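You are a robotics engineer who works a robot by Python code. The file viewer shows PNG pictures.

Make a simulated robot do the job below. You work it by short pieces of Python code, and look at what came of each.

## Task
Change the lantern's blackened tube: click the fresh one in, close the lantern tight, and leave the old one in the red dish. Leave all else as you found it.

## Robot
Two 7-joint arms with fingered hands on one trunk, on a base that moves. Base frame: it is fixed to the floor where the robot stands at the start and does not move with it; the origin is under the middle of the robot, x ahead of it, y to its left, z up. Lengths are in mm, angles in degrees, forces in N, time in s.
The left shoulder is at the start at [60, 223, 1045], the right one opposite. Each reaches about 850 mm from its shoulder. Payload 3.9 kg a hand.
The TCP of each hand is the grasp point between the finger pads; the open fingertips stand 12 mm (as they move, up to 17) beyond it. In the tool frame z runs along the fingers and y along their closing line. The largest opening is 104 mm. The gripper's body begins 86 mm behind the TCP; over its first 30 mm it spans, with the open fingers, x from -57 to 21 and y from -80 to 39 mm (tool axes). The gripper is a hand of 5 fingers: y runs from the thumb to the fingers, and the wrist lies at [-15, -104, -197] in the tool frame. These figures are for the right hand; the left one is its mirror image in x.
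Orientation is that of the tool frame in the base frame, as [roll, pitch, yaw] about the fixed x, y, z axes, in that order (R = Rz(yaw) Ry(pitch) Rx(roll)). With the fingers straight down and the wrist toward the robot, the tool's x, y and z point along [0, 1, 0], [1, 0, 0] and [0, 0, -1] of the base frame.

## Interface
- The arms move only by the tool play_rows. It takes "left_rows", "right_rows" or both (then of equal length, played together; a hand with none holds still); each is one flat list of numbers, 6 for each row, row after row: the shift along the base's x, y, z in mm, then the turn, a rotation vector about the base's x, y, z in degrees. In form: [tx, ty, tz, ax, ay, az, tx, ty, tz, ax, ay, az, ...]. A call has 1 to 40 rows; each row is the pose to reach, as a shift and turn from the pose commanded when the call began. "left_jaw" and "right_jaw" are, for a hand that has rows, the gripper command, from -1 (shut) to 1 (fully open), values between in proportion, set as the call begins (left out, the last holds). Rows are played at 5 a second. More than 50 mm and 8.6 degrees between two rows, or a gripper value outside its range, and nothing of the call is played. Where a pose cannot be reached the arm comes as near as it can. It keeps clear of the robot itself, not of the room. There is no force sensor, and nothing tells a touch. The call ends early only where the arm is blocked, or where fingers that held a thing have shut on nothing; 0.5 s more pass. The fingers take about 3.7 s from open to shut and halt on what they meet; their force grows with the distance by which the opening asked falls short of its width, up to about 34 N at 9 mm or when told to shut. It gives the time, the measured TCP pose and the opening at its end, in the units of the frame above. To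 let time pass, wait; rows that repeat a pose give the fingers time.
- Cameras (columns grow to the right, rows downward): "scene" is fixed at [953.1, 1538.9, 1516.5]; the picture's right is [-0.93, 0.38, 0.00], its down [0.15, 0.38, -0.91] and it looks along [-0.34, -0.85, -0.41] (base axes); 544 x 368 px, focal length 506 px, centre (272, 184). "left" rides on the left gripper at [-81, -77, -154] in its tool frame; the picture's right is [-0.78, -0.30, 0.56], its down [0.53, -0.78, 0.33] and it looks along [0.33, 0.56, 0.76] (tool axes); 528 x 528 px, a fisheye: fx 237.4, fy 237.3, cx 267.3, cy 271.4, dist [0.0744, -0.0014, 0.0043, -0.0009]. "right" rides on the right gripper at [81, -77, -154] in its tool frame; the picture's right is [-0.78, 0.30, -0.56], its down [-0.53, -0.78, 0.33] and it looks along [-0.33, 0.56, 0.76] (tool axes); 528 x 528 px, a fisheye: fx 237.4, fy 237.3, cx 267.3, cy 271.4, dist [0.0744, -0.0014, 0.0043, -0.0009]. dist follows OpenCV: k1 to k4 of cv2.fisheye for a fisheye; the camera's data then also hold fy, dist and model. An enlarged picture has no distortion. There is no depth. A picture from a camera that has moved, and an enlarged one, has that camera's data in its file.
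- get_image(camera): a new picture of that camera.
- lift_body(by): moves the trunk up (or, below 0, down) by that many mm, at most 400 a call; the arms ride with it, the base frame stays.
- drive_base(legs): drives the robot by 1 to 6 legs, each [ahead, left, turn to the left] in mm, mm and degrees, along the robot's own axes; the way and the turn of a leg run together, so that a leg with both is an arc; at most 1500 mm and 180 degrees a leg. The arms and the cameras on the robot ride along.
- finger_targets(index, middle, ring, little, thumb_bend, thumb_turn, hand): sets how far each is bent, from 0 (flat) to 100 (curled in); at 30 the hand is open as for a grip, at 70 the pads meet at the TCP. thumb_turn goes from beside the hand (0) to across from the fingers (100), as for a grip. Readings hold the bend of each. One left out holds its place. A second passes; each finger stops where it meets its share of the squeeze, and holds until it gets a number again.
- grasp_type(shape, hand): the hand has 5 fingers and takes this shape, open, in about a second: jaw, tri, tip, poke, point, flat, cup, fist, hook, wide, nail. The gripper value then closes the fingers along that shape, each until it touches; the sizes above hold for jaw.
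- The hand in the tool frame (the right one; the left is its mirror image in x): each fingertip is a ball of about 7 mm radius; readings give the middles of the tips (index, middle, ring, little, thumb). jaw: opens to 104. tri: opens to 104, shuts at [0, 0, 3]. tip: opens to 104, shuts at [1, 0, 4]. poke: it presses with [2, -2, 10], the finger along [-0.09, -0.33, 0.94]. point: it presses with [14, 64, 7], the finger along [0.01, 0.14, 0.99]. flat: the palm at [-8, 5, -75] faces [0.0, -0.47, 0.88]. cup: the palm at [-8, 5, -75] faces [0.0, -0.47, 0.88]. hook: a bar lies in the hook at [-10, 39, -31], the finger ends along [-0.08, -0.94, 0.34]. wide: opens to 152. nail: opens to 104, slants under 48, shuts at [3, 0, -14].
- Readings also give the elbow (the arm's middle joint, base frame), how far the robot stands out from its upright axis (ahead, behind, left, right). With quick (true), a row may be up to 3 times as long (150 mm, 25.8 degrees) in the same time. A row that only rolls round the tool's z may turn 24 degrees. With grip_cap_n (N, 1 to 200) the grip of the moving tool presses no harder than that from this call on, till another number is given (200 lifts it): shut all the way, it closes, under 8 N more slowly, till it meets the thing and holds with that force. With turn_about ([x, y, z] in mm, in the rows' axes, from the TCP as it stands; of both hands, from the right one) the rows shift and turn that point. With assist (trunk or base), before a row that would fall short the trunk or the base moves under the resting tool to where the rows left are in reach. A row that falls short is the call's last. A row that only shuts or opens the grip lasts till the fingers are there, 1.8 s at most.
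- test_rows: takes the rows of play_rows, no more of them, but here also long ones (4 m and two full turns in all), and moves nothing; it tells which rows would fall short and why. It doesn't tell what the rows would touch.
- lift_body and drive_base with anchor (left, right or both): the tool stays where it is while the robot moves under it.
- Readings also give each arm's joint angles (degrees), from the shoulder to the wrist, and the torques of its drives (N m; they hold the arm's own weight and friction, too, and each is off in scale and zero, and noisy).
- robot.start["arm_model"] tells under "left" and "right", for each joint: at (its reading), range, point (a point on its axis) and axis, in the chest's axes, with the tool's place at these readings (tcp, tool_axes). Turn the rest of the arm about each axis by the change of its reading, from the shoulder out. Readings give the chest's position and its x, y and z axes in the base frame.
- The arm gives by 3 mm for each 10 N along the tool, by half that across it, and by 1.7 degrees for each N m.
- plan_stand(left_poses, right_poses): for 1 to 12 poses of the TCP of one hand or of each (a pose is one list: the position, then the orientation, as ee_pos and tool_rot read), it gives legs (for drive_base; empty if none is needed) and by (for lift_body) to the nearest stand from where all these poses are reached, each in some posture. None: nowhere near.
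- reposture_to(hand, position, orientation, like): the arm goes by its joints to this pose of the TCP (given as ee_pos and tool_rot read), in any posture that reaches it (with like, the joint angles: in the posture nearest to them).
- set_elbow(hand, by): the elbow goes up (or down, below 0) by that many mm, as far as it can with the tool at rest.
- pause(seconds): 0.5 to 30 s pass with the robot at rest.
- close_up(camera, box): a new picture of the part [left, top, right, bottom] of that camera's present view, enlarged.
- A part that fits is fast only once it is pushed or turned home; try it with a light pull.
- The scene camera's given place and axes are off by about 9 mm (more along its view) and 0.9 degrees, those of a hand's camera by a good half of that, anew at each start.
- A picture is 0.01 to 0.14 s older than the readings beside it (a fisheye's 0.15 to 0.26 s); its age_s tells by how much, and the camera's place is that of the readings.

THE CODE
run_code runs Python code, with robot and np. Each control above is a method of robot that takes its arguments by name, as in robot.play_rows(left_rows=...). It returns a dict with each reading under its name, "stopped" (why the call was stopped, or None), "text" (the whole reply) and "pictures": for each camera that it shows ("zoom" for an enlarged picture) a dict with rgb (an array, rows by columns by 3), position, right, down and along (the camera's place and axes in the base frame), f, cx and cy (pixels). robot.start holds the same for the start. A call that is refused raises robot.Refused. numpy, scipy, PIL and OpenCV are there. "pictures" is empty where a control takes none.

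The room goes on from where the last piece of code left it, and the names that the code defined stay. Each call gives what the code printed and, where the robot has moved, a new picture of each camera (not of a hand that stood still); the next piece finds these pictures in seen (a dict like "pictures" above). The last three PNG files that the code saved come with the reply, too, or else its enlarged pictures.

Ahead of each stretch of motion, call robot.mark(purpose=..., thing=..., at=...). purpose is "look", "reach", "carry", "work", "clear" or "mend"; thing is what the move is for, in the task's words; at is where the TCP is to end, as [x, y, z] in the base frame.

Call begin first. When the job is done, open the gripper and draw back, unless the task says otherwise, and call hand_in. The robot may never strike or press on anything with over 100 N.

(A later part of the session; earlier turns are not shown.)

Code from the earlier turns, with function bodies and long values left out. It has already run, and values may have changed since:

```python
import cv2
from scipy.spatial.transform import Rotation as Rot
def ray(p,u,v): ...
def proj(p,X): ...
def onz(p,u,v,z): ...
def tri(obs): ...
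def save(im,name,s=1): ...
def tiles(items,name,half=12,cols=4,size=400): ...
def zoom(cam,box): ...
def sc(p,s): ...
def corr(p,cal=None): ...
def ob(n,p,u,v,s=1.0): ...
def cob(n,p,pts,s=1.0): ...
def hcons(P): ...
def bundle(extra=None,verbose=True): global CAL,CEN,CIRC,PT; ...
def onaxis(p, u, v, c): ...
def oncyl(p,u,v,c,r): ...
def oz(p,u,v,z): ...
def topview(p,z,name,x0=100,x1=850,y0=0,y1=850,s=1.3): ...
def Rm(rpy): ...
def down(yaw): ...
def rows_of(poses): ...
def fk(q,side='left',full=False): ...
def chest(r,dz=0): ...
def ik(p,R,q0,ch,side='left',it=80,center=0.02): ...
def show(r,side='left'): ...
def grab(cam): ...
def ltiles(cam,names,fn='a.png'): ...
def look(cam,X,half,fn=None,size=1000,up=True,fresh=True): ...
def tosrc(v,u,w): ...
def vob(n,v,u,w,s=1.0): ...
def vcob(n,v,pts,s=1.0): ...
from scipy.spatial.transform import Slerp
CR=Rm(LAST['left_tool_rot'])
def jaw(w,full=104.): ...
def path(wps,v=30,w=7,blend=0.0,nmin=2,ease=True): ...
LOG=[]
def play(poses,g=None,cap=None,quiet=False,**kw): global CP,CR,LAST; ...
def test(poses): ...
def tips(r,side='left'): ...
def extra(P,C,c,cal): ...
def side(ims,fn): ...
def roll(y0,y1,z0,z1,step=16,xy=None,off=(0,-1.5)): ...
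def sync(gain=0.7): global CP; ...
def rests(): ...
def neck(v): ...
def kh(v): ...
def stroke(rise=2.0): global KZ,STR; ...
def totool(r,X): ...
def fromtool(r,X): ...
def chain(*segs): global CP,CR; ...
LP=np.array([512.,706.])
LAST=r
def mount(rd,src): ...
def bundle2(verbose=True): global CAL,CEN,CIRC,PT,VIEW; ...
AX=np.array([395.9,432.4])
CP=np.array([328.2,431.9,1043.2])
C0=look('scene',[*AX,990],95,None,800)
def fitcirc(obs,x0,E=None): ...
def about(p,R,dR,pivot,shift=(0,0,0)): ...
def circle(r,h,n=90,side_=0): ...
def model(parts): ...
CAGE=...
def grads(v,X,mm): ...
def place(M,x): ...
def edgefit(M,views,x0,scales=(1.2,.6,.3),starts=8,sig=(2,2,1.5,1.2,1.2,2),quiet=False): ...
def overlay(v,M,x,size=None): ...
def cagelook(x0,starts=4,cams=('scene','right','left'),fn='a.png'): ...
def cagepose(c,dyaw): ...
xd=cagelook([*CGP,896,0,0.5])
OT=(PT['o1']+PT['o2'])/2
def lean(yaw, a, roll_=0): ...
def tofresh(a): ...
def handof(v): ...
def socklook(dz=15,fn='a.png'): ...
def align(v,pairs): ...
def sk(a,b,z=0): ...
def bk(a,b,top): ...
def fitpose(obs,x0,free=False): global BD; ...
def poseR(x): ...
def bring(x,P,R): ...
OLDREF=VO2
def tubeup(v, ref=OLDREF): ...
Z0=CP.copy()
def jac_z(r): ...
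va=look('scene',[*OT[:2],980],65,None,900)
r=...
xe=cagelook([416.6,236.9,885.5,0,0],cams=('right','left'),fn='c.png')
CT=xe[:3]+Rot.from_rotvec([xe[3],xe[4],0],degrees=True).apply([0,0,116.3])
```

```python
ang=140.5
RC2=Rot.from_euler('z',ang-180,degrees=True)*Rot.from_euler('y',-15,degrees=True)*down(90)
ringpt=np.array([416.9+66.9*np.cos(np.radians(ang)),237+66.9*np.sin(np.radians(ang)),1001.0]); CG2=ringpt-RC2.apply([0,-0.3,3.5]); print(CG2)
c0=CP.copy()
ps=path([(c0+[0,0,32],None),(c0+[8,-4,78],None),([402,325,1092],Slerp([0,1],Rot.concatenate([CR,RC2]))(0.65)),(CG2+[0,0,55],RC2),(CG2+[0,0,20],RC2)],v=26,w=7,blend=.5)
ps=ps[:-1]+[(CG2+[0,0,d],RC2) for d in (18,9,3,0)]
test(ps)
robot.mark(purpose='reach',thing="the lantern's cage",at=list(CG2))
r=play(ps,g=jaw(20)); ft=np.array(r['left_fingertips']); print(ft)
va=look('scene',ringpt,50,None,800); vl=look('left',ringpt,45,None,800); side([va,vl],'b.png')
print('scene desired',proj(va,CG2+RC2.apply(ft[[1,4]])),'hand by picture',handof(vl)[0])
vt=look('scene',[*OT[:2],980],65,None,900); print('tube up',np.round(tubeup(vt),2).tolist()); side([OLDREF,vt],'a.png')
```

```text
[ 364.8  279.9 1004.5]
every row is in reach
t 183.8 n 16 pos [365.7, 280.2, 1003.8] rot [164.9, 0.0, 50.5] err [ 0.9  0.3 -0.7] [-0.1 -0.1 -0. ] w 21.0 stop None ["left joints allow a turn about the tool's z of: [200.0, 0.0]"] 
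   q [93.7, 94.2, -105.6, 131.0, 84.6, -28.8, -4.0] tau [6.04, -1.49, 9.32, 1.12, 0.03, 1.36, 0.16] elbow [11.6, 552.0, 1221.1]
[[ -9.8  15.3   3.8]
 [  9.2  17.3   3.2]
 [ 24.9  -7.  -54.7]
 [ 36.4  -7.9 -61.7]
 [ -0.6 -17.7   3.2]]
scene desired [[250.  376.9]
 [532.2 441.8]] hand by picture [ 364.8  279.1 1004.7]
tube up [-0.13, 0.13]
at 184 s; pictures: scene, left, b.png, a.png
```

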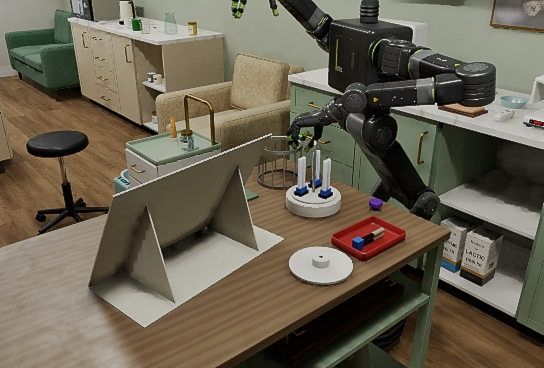

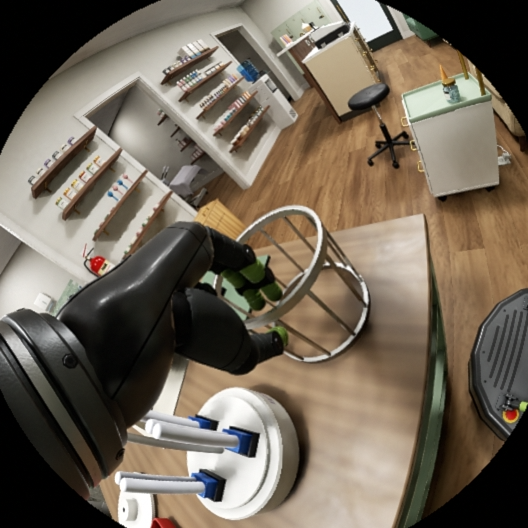

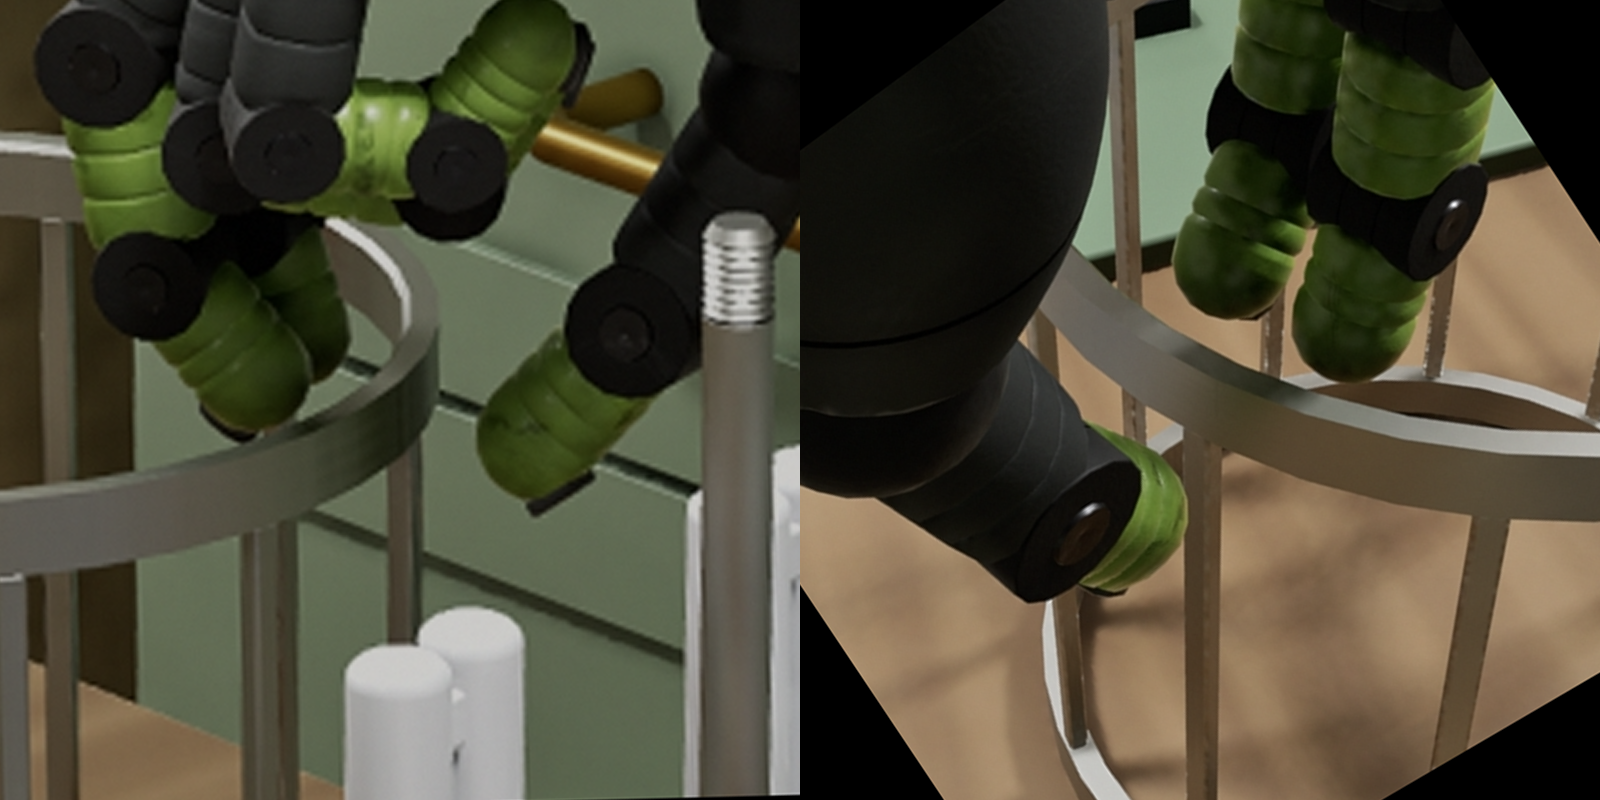

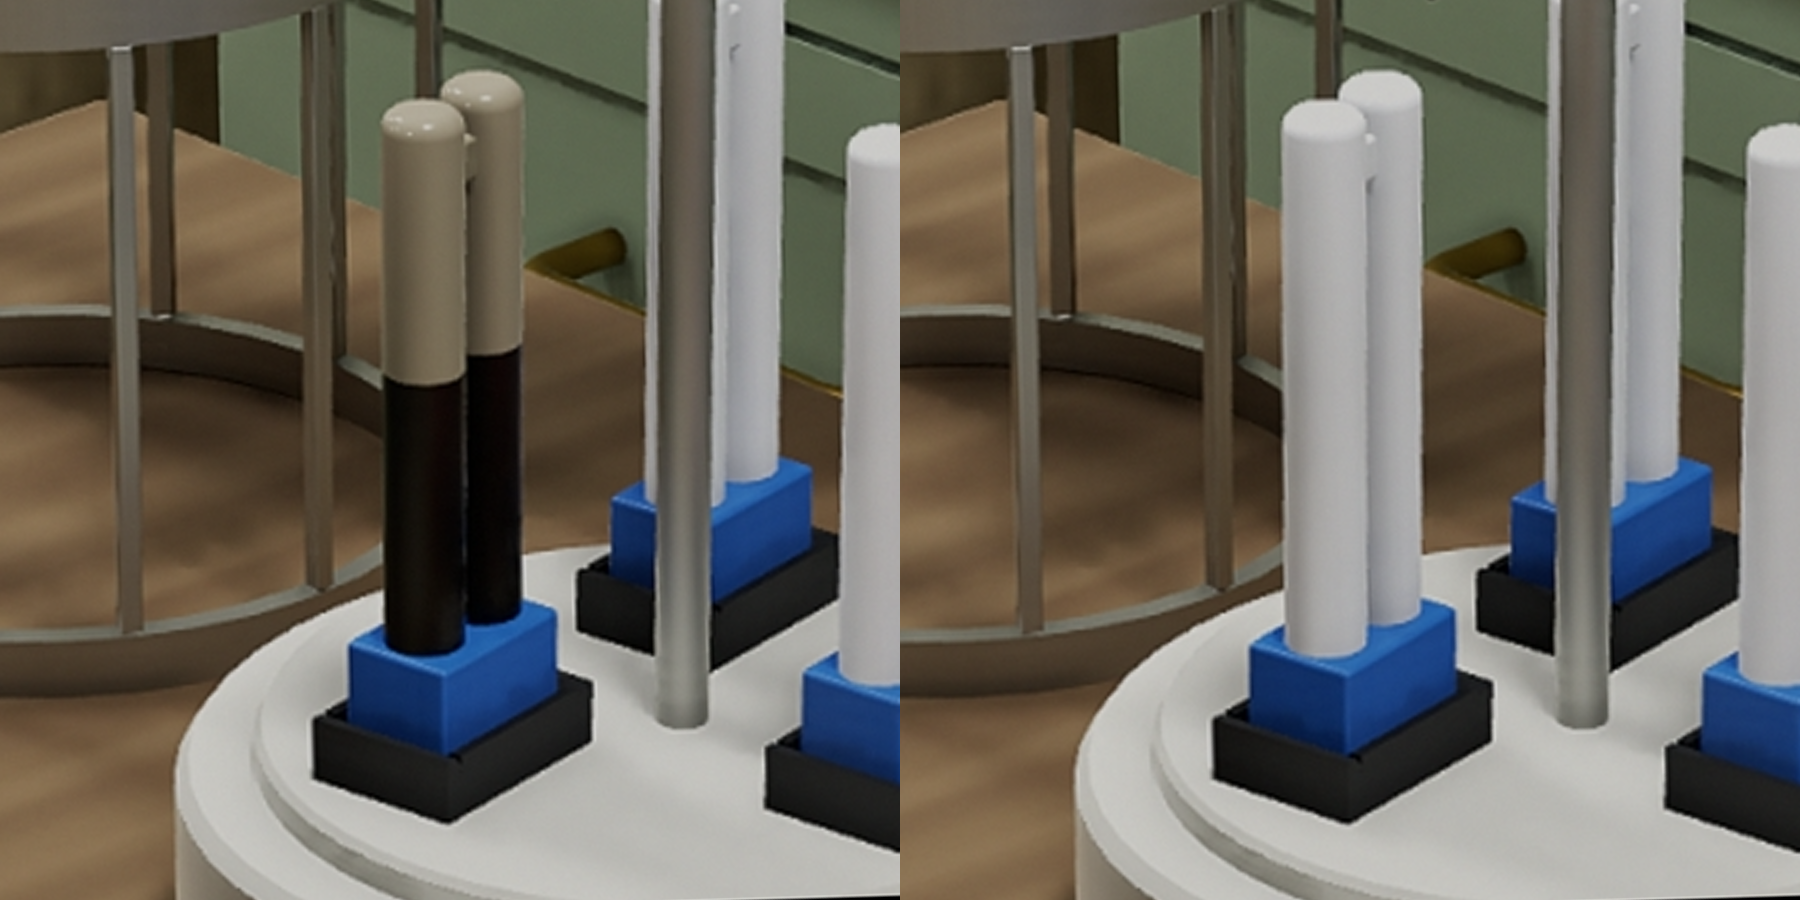

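```python
r=play([(CP,CR)],g=-1,cap=28); print(r['left_fingertips'])
robot.mark(purpose='carry',thing="the lantern's cage",at=[329,432,1044])
tax=Rot.from_euler('z',ang-180,degrees=True).apply([0,1,0])
piv=CP+CR.apply([0,0,3.5])
r=play(path([about(CP,CR,-2*tax,piv,(0,0,60))],v=12)); print(r['left_fingertips'])
xf=cagelook([416,238,945,0.5,0.5],starts=6)
```

```text
t 185.8 n 1 pos [365.7, 280.1, 1003.5] rot [165.0, 0.0, 50.5] err [ 0.9  0.2 -1. ] [-0. -0.  0.] w 0.7 stop None ["left joints allow a turn about the tool's z of: [200.0, 0.0]"] 
   q [93.6, 94.1, -105.7, 131.0, 84.6, -28.8, -4.0] tau [5.97, -1.28, 9.5, 1.25, -0.01, 1.56, 0.12] elbow [11.6, 552.0, 1221.1]
[[-5.4, 5.9, 4.5], [10.9, 6.4, 2.1], [24.8, -6.7, -60.6], [36.2, -7.4, -66.4], [1.4, -7.0, 2.9]]
t 187.7 n 7 pos [364.1, 278.8, 1064.2] rot [163.2, 0.0, 50.5] err [-0.6 -1.2 -0.2] [0.1 0.2 0. ] w 0.0 stop None ["left joints allow a turn about the tool's z of: [190.0, -30.0]"] 
   q [104.3, 96.5, -103.2, 132.7, 93.2, -37.7, -5.2] tau [6.47, -3.02, 9.96, 0.02, 0.07, 1.66, 0.15] elbow [-1.8, 549.0, 1218.8]
[[-7.7, 3.7, 4.6], [10.3, 7.3, 4.2], [25.2, -4.3, -65.5], [36.0, -4.9, -70.9], [1.7, -6.7, 1.0]]
fit [399.16, 240.93, 939.21, 4.24, 5.43] score [np.float64(1293.4), np.float64(1293.4)]
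at 188 s; pictures: scene, left, a.png
```

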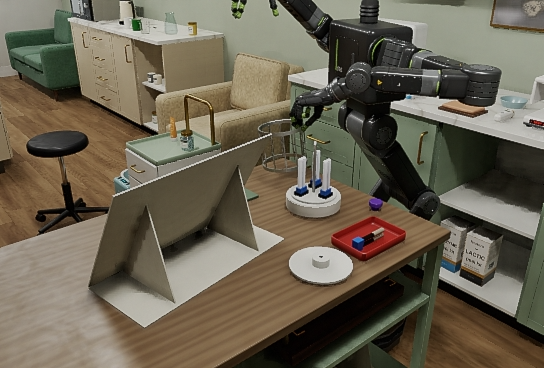

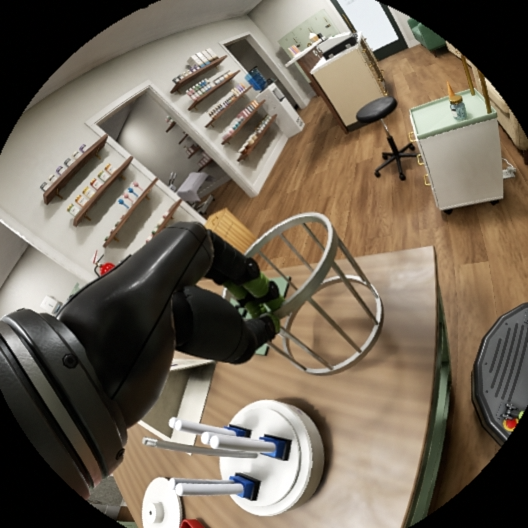

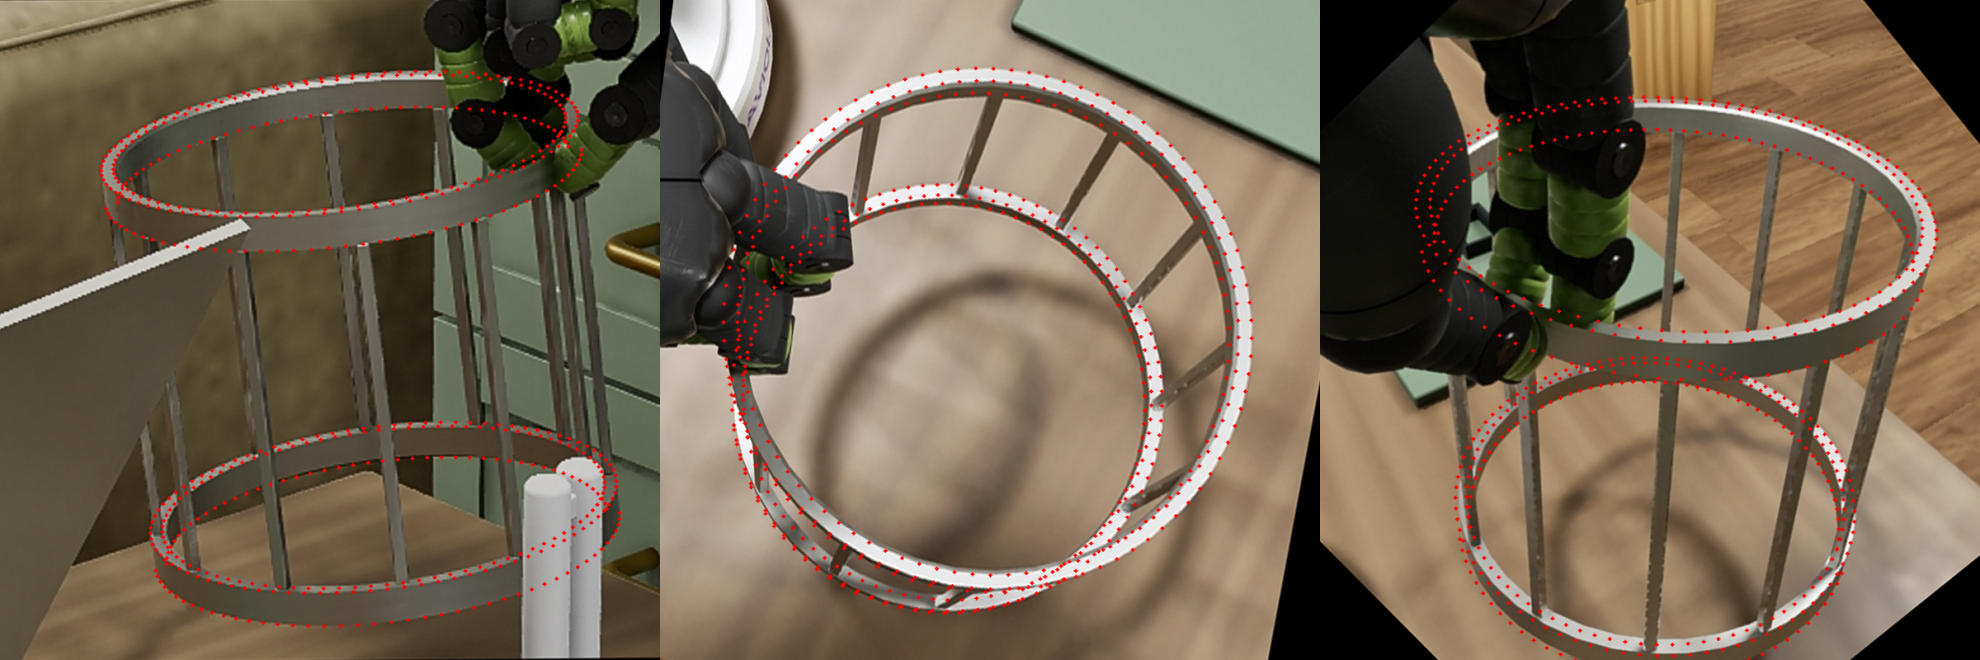

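```python
c=CP+CR.apply([0,0,3.5])
va=look('scene',c,35,None,800); vl=look('left',c,35,None,800); side([va,vl],'b.png')
tp=tips(LAST)[[0,1,4]]; loc=poseR([*xf,0]).inv().apply(tp-xf[:3]); print(np.hypot(loc[:,0],loc[:,1]),loc[:,2])
rd=[l[2] for l in LOG if abs(l[2]['time']-134.7)<.05][0]
tp=tips(rd)[[0,1,4]]; loc=poseR([*xd,0]).inv().apply(tp-xd[:3]); print('first carry',np.hypot(loc[:,0],loc[:,1]),loc[:,2])
```

```text
[60.5 59.8 72. ] [115.2 117.1 114.4]
first carry [60.8 59.7 72. ] [116.  117.1 114.6]
at 188 s; pictures: b.png
```

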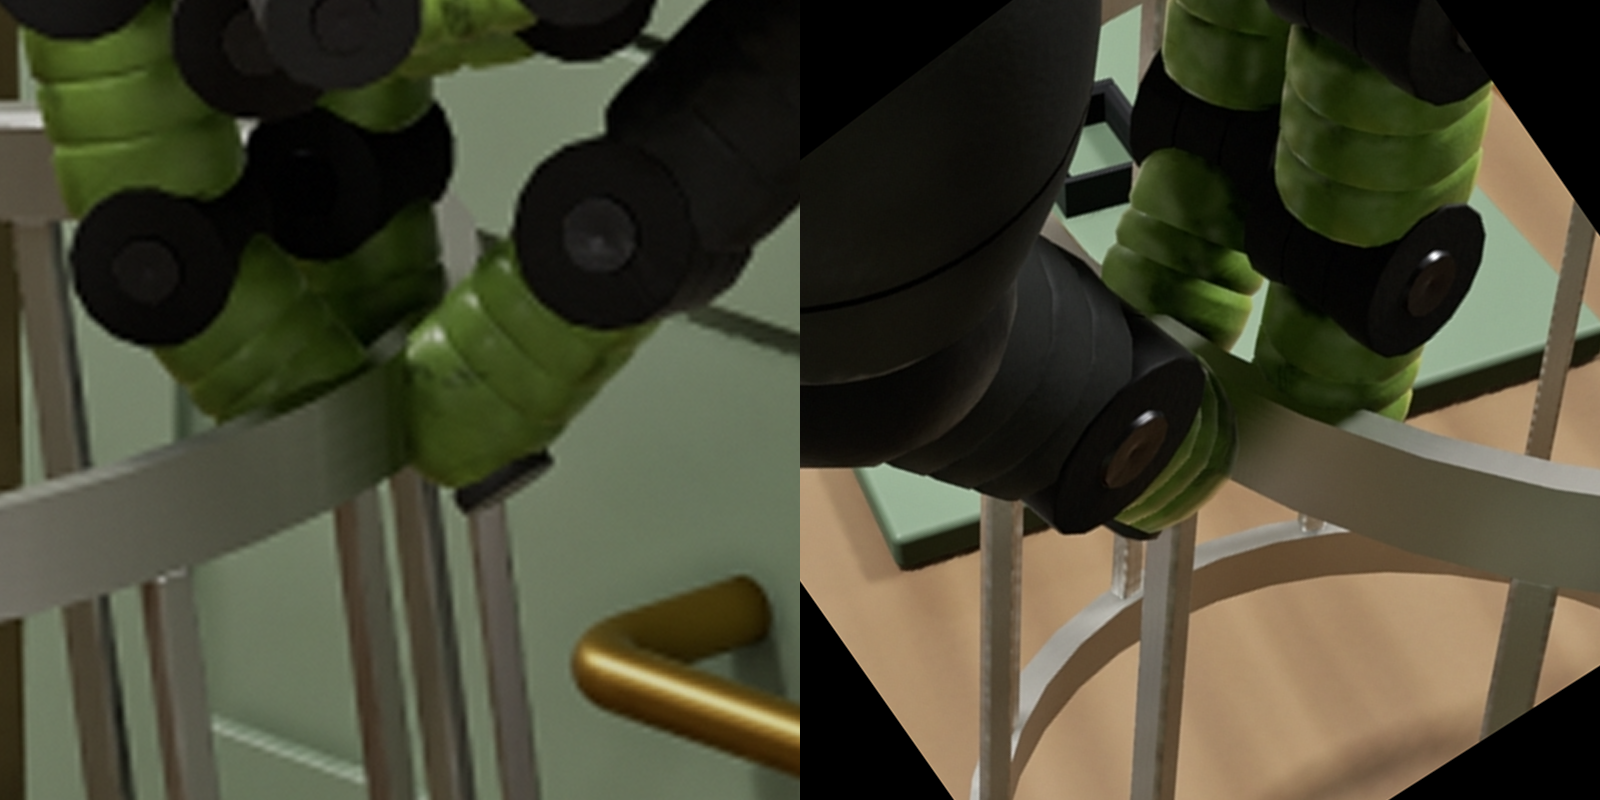

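```python
def Rz(a): return Rot.from_euler('z',a,degrees=True)
xf6=np.array([*xf,0.0]); xf6e=xf6.copy()
def cp(c,dy,extra=1.0):
    p,R=bring(xf6,c,Rz(dy)); return about(p,R,-extra*Rz(dy).apply(tax),p)
ps=path([cp([410,238,1040],4),cp([408,275,1104],14),cp([*AX,1104],44),cp([*AX,1050],44)],v=24,w=5,blend=.7)
test(ps)
r=play(ps); print(r['left_fingertips'])
xg=cagelook([*AX,1050,0,0.5],starts=6)
```

```text
every row is in reach
t 192.1 n 17 pos [328.4, 433.7, 1167.8] rot [155.2, -0.1, 94.4] err [-1.  -1.4 -0.4] [-0.1  0.1 -0.1] w 0.0 stop None ["left joints allow a turn about the tool's z of: [210.0, -20.0]"] 
   q [115.8, 116.8, -86.9, 138.3, 73.3, -60.3, 29.6] tau [1.8, -7.59, 9.08, -0.97, -0.43, 1.65, 0.18] elbow [-104.7, 524.2, 1171.1]
[[-8.6, 4.1, 4.5], [10.3, 7.3, 4.2], [25.2, -4.3, -65.5], [36.0, -4.9, -70.9], [1.5, -7.0, 2.4]]
fit [397.01, 431.23, 1051.0, -0.9, -1.24] score [np.float64(1166.1), np.float64(1166.1)]
at 192 s; pictures: scene, left, a.png
```

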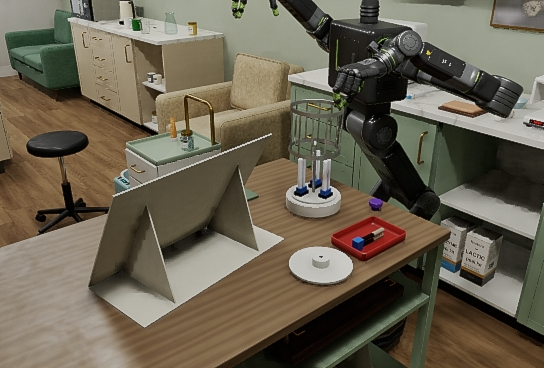

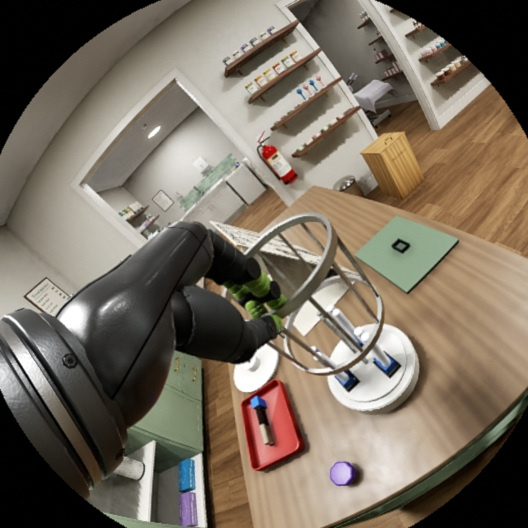

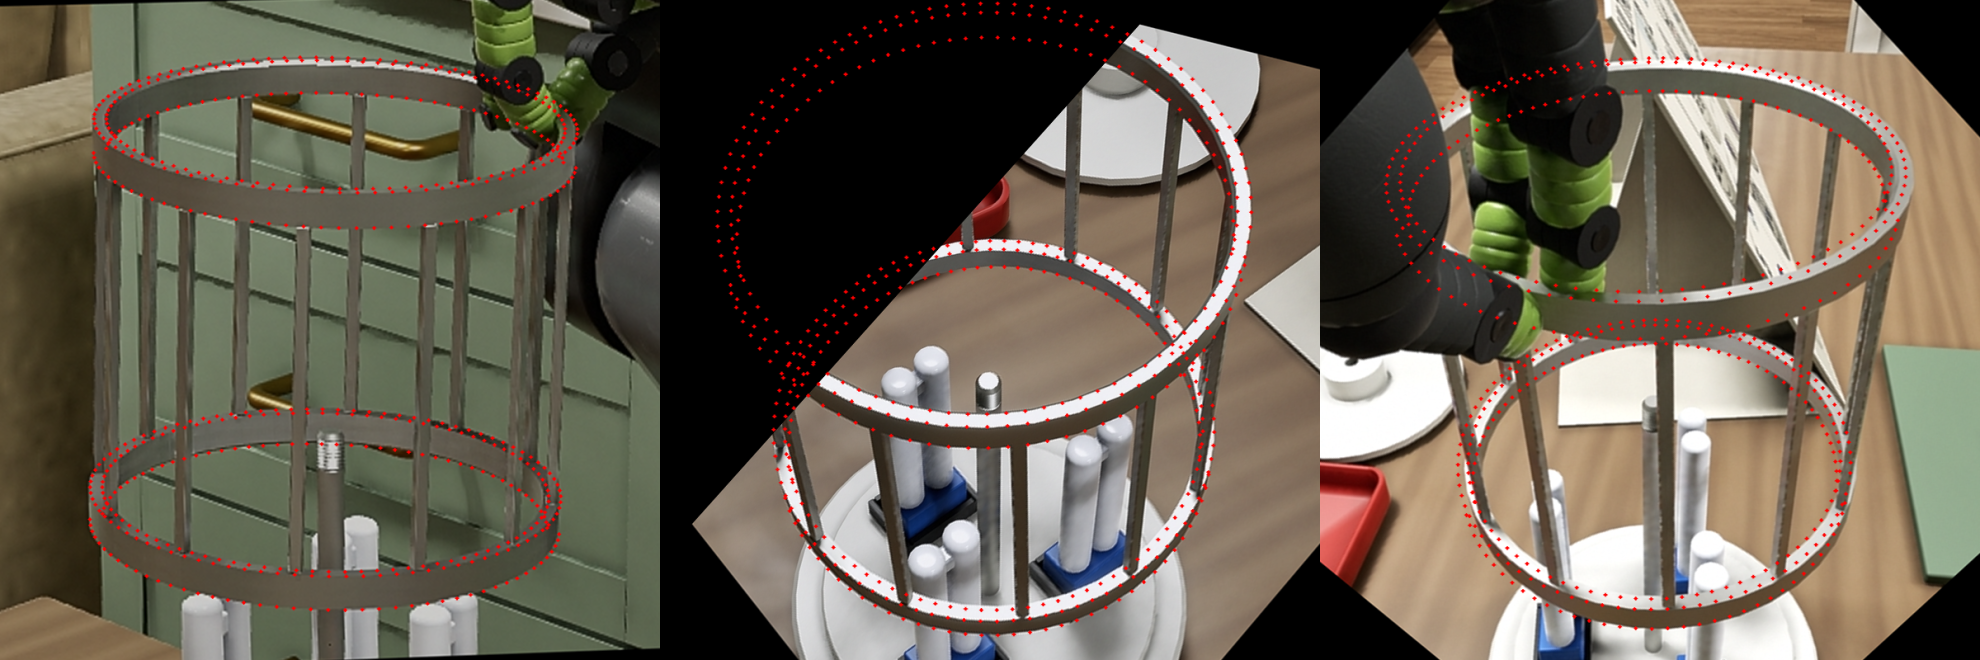

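```python
AXC=np.array([395.7,432.7])
xg6=np.array([*xg,0.]); xg6[3:5]*=0.8
r=play(path([bring(xg6,[*AXC,1035],Rz(0)),bring(xg6,[*AXC,934.5],Rz(0))],v=16)); print(r['left_fingertips'])
def cageviews():
    return [look('scene',[*AX,990],95,None,1000),look('right',[*AX,985],88,None,1000),look('left',[*AX,975],105,None,1000)]
cv_=cageviews()
xh=edgefit(CAGE,cv_,[*AXC,934.5,0,0],starts=4)
for v,fn in zip(cv_,('a.png','b.png','c.png')):
    im=overlay(v,CAGE,xh)
    for X in [PT['rod'],PT['s2NL'],sk(1,1),sk(1,-1),sk(-1,1),sk(-1,-1)]:
        u,w=proj(v,X); cv2.drawMarker(im,(int(u),int(w)),(0,255,0),cv2.MARKER_CROSS,12,1)
    for u,w in proj(v,circle(74.9,920)[0]+[*AXC,0]): cv2.circle(im,(int(u),int(w)),1,(0,200,255),-1)
    save(im,fn)
```

```text
t 194.4 n 9 pos [329.0, 434.7, 1053.0] rot [156.0, -0.9, 94.3] err [-1.1 -0.3  0.2] [-0.1 -0.  -0.2] w 0.0 stop None ["left joints allow a turn about the tool's z of: [220.0, -10.0]"] 
   q [112.4, 123.5, -111.5, 140.2, 49.3, -42.5, 34.3] tau [0.7, -5.42, 9.71, 2.47, -0.39, 1.61, 0.14] elbow [-138.7, 507.3, 1160.9]
[[-8.6, 4.1, 4.5], [10.1, 5.7, 4.2], [25.2, -4.3, -65.5], [36.0, -4.9, -70.9], [-0.3, -6.8, 1.7]]
fit [397.85, 433.91, 935.61, -0.71, -0.9] score [np.float64(1124.9), np.float64(1124.8)]
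at 194 s; pictures: scene, left, a.png, b.png, c.png
```

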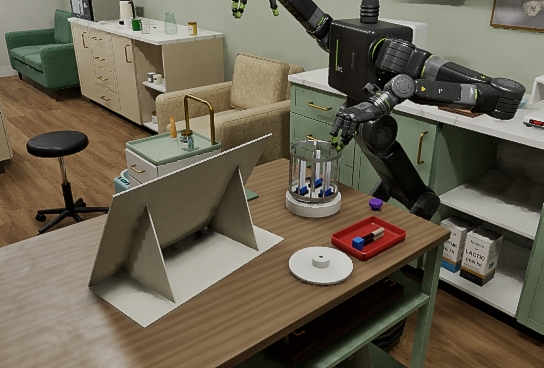

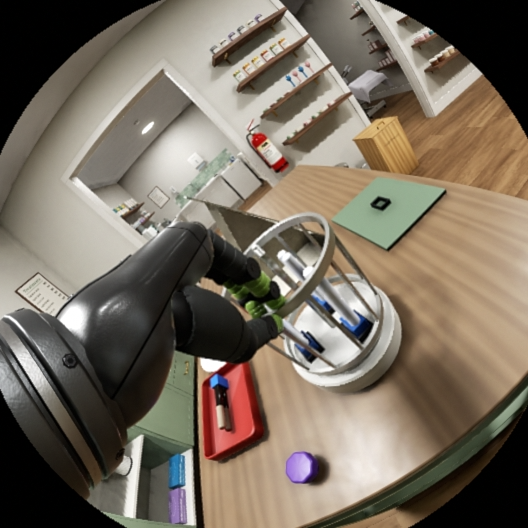

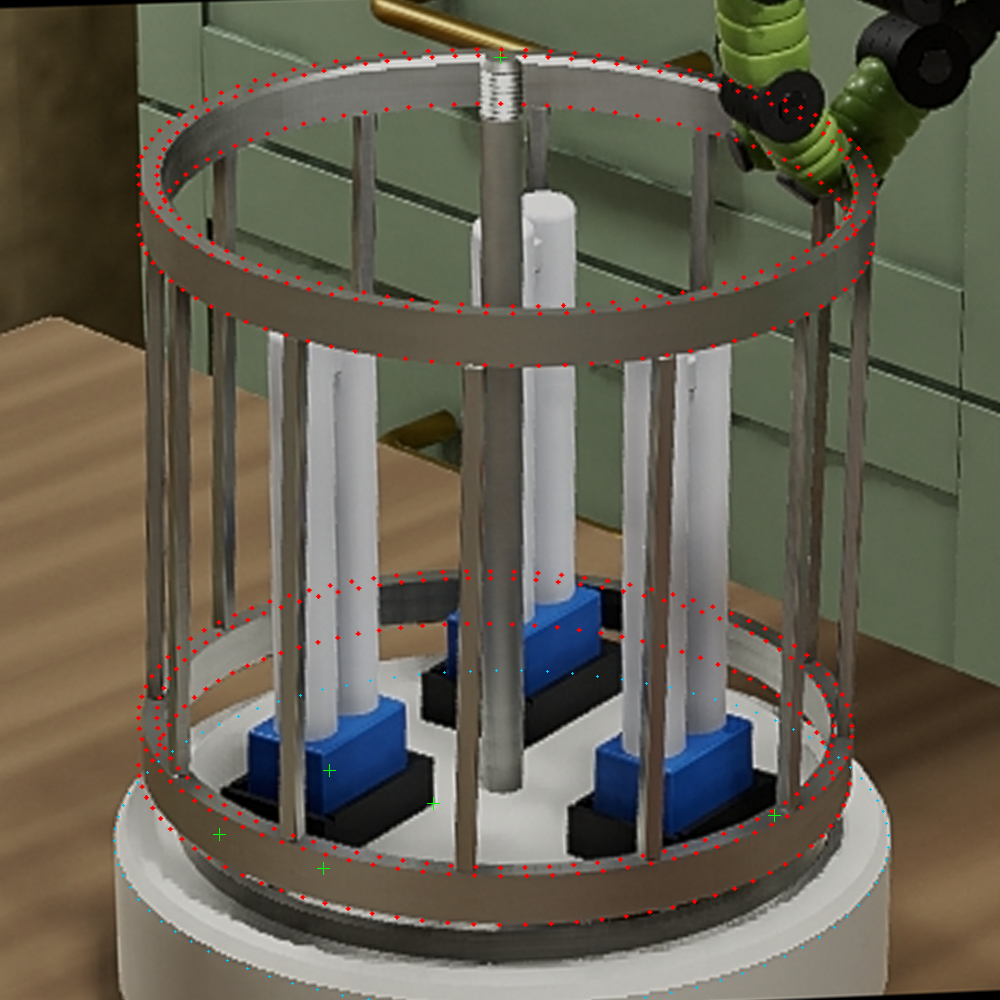

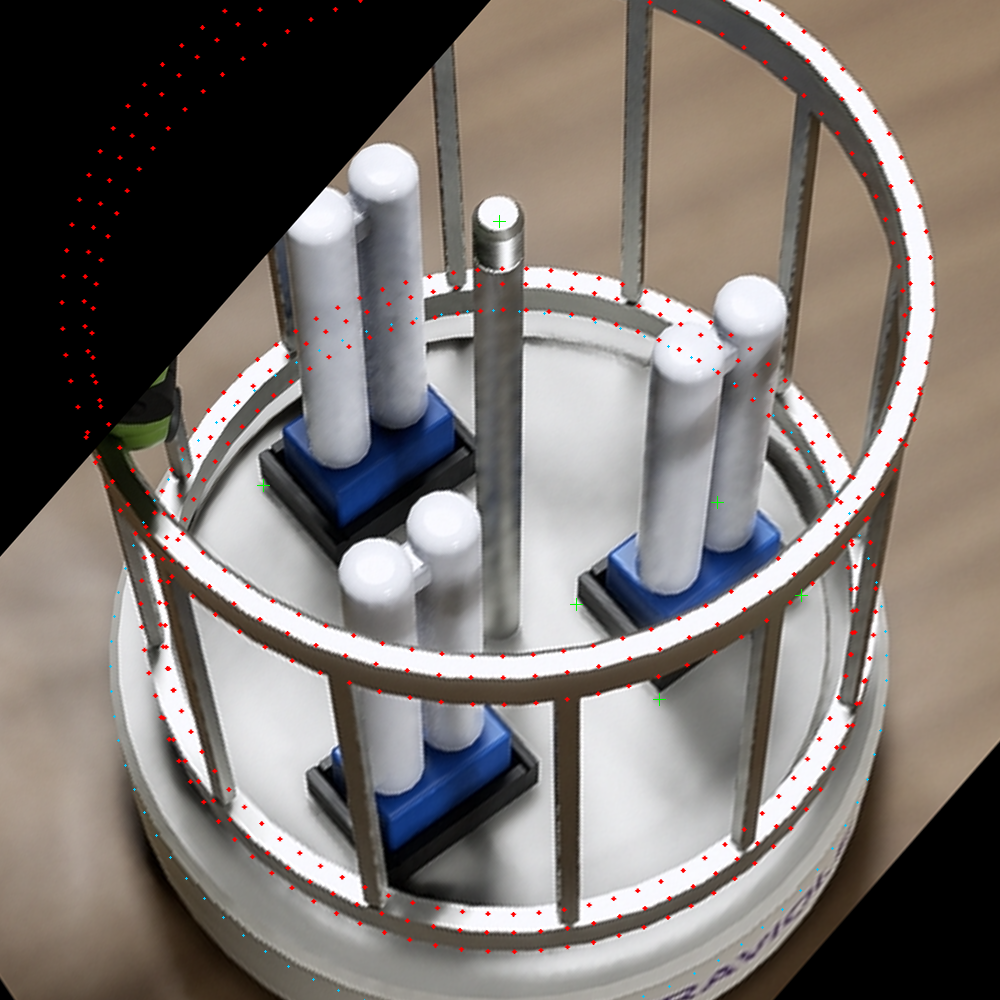

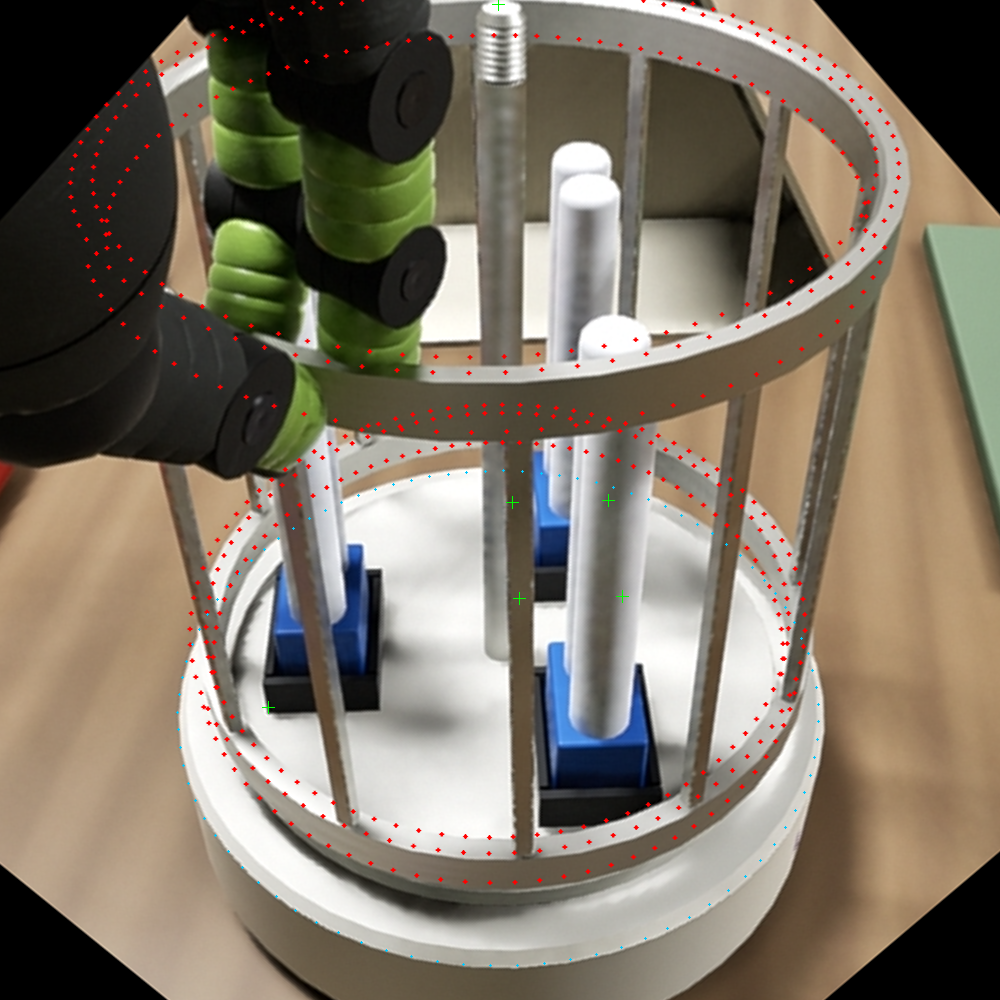

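```python
def shift(v,dx,dy): t=dict(v); t['cx']+=dx; t['cy']+=dy; return t
xh=edgefit(CAGE,[shift(cv_[0],.5,0),shift(cv_[1],-1,-4.5),shift(cv_[2],2,3)],xh,starts=3)
xh6=np.array([*xh,0.])
g1=bring(xh6,[*AXC,932.0],Rz(0)); g2=bring(xh6,[*AXC,923.8],Rz(0))
ps=chain(([g1],dict(v=1.5)),([g2],dict(v=2.5)))
r=play(ps); print(r['left_fingertips'])
C3=look('scene',[*AX,990],95,None,800); side([C0,C3],'a.png')
cv_=cageviews(); xi=edgefit(CAGE,cv_,[*AXC,924.5,0,0],starts=4); side([overlay(v,CAGE,xi,800) for v in cv_[1:]],'b.png')
```

```text
fit [397.98, 433.13, 935.19, -0.74, -1.03] score [np.float64(1197.8), np.float64(1197.8)]
t 196.3 n 7 pos [330.4, 432.1, 1044.8] rot [156.8, -1.6, 94.3] err [ 0.4 -1.   2.1] [-0.2 -0.2 -0.2] w 0.0 stop None ["left joints allow a turn about the tool's z of: [220.0, -10.0]"] 
   q [112.5, 122.7, -113.7, 140.4, 46.2, -42.8, 35.9] tau [1.36, -5.41, 9.41, 2.32, -0.43, 1.43, 0.16] elbow [-134.3, 507.7, 1158.3]
[[-8.6, 4.1, 4.5], [8.8, 6.0, 4.6], [25.2, -4.3, -65.5], [36.0, -4.9, -70.9], [-0.9, -8.0, 1.4]]
fit [396.14, 433.77, 924.89, -0.15, -0.26] score [np.float64(1199.2), np.float64(1199.2)]
at 196 s; pictures: scene, left, a.png, b.png
```

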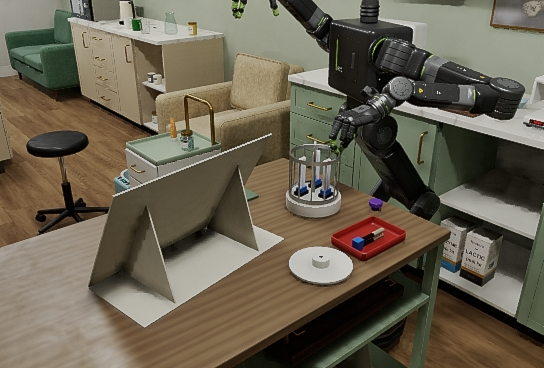

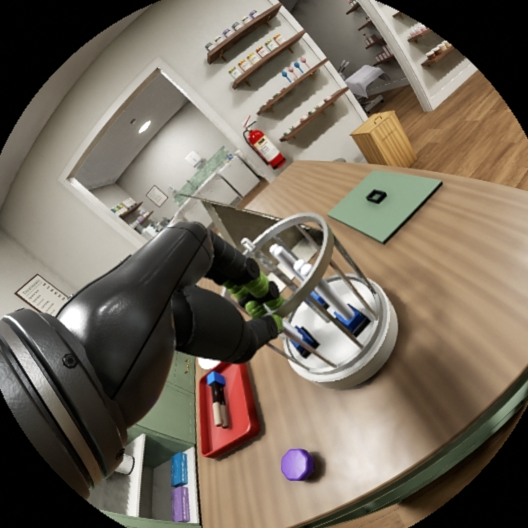

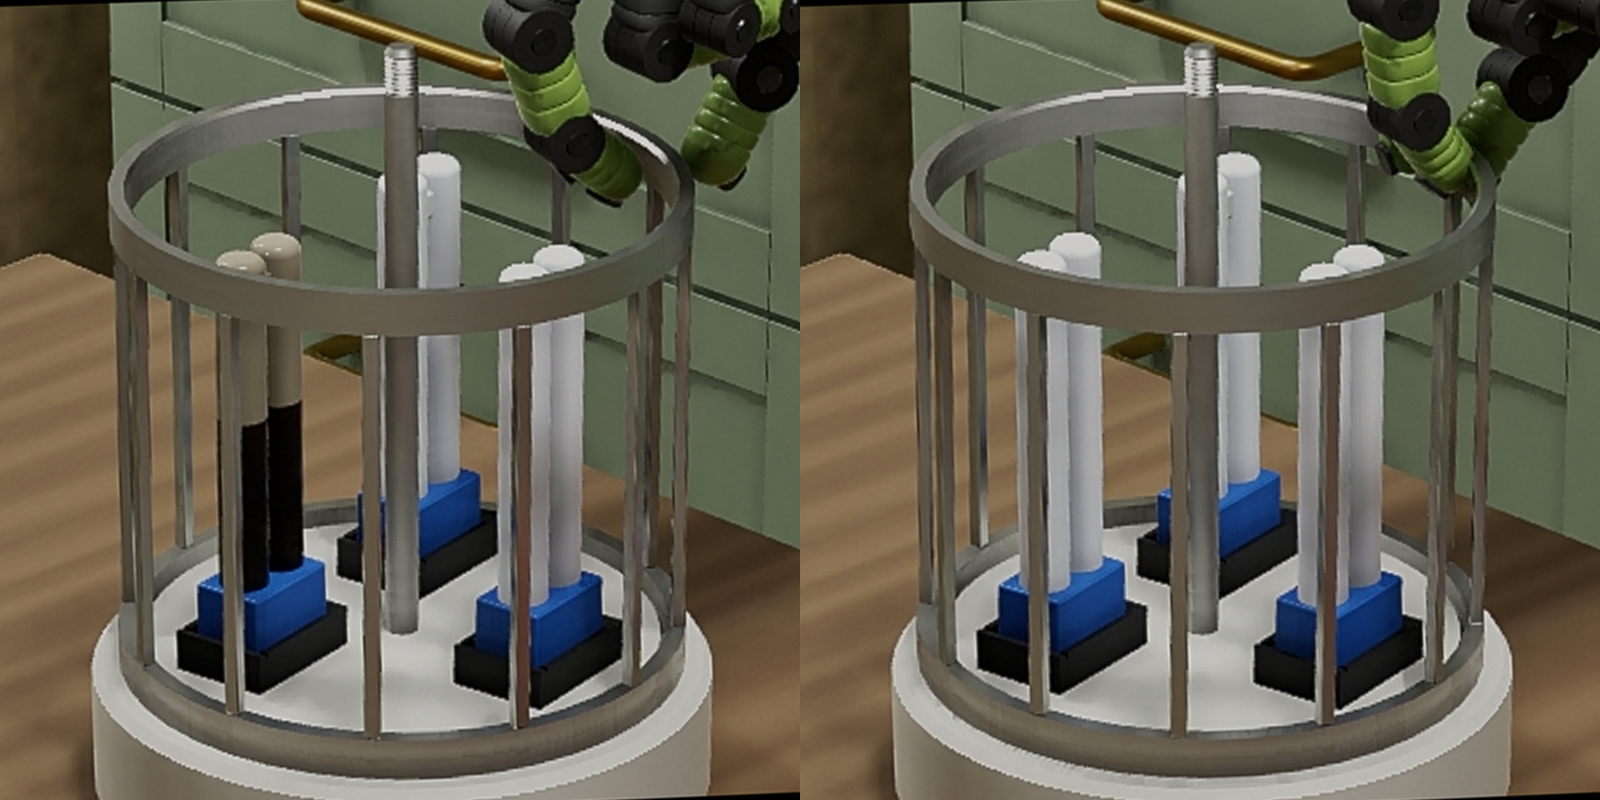

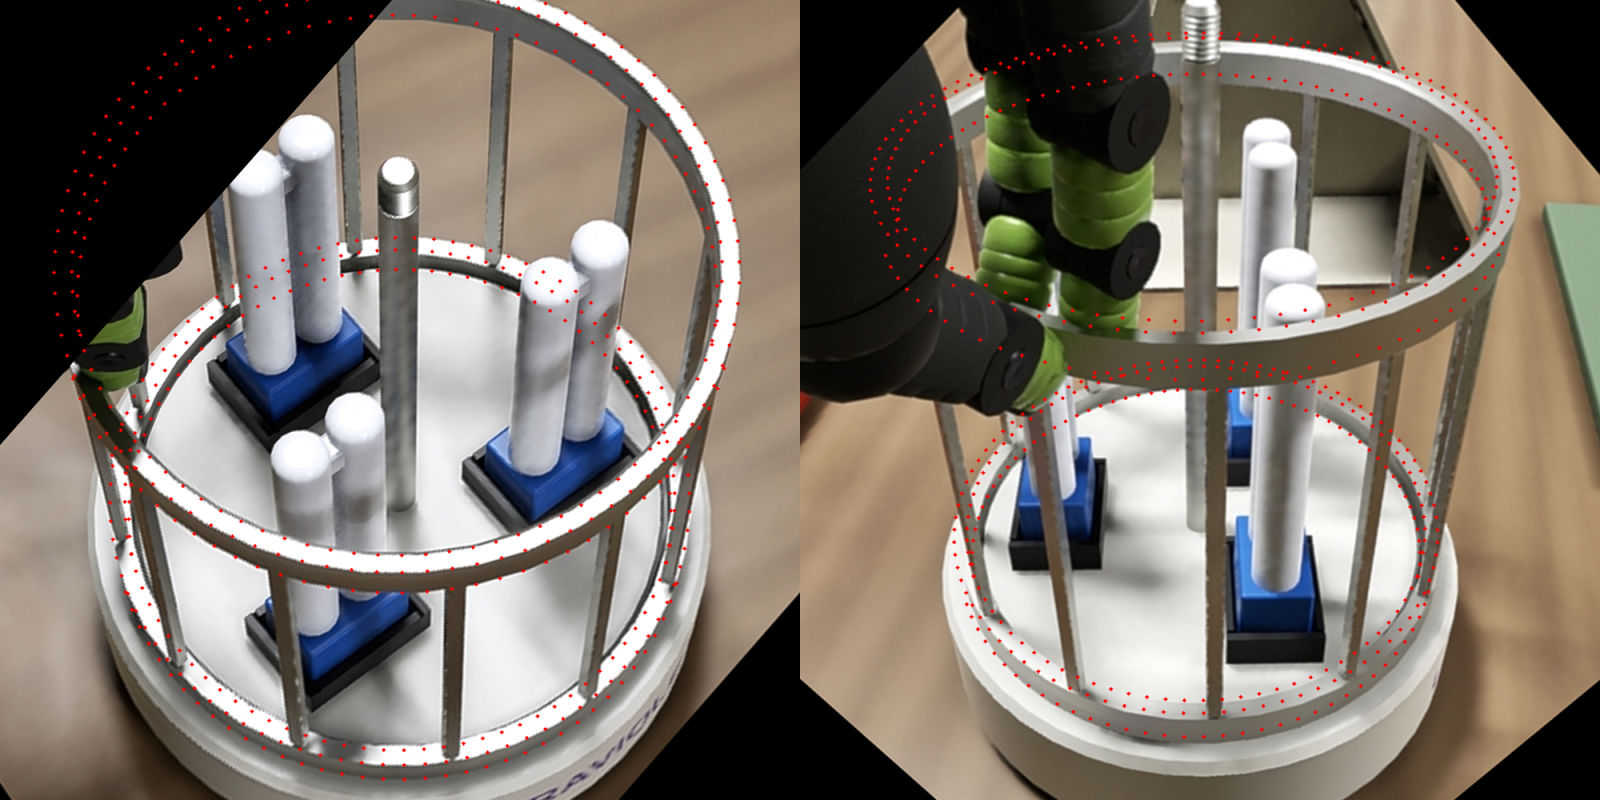

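```python
robot.mark(purpose='clear',thing="the lantern's cage",at=list(CP+[0,0,55]))
r=play([(CP,CR)],g=jaw(20)); sync(0.6)
C3=look('scene',[*AX,990],95,None,800); side([C0,C3],'a.png')
LG=np.array([511.7,706.8,909.8]); RLG=down(118)
c0=CP.copy()
ps=path([(c0+[0,0,30],None),(c0+[-4,12,62],None),([420,610,1080],down(112)),([*LG[:2],1005],RLG),(LG,RLG)],v=30,w=7,blend=.6)
test(ps)
robot.mark(purpose='reach',thing="the lantern's lid",at=list(LG))
r=play(ps,g=jaw(60))
va=look('scene',[*LP,900],85,None,800); vl=look('left',[*LP,905],50,None,800); side([va,vl],'b.png')
def tool_ray_point(v,u,w,ztool):
    hp_,hR=handof(v); o,d=ray(v,u,w); o=hR.inv().apply(o-hp_); d=hR.inv().apply(d); return o+d*(ztool-o[2])/d[2]
```

```text
t 197.9 n 1 pos [330.2, 431.9, 1044.6] rot [157.2, -1.9, 94.3] err [ 0.2 -1.2  1.9] [ 0.1  0.2 -0.2] w 21.2 stop None ["left joints allow a turn about the tool's z of: [220.0, -10.0]"] 
   q [112.3, 122.5, -113.5, 140.4, 46.3, -43.2, 35.9] tau [0.53, -6.26, 8.51, 2.14, -0.34, 1.19, 0.2] elbow [-134.3, 511.0, 1160.3]
every row is in reach
t 202.9 n 19 pos [510.6, 707.0, 908.6] rot [-180.0, -0.2, 118.0] err [-1.1  0.2 -1.2] [0.2 0.1 0. ] w 59.2 stop None ["left joints allow a turn about the tool's z of: [0.0, -60.0]"] 
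   q [79.5, 65.4, -101.2, 38.9, 103.6, -36.1, -0.1] tau [13.2, 4.32, 6.43, -1.64, -0.08, 1.14, 0.17] elbow [165.1, 514.3, 1193.3]
at 203 s; pictures: scene, left, a.png, b.png
```

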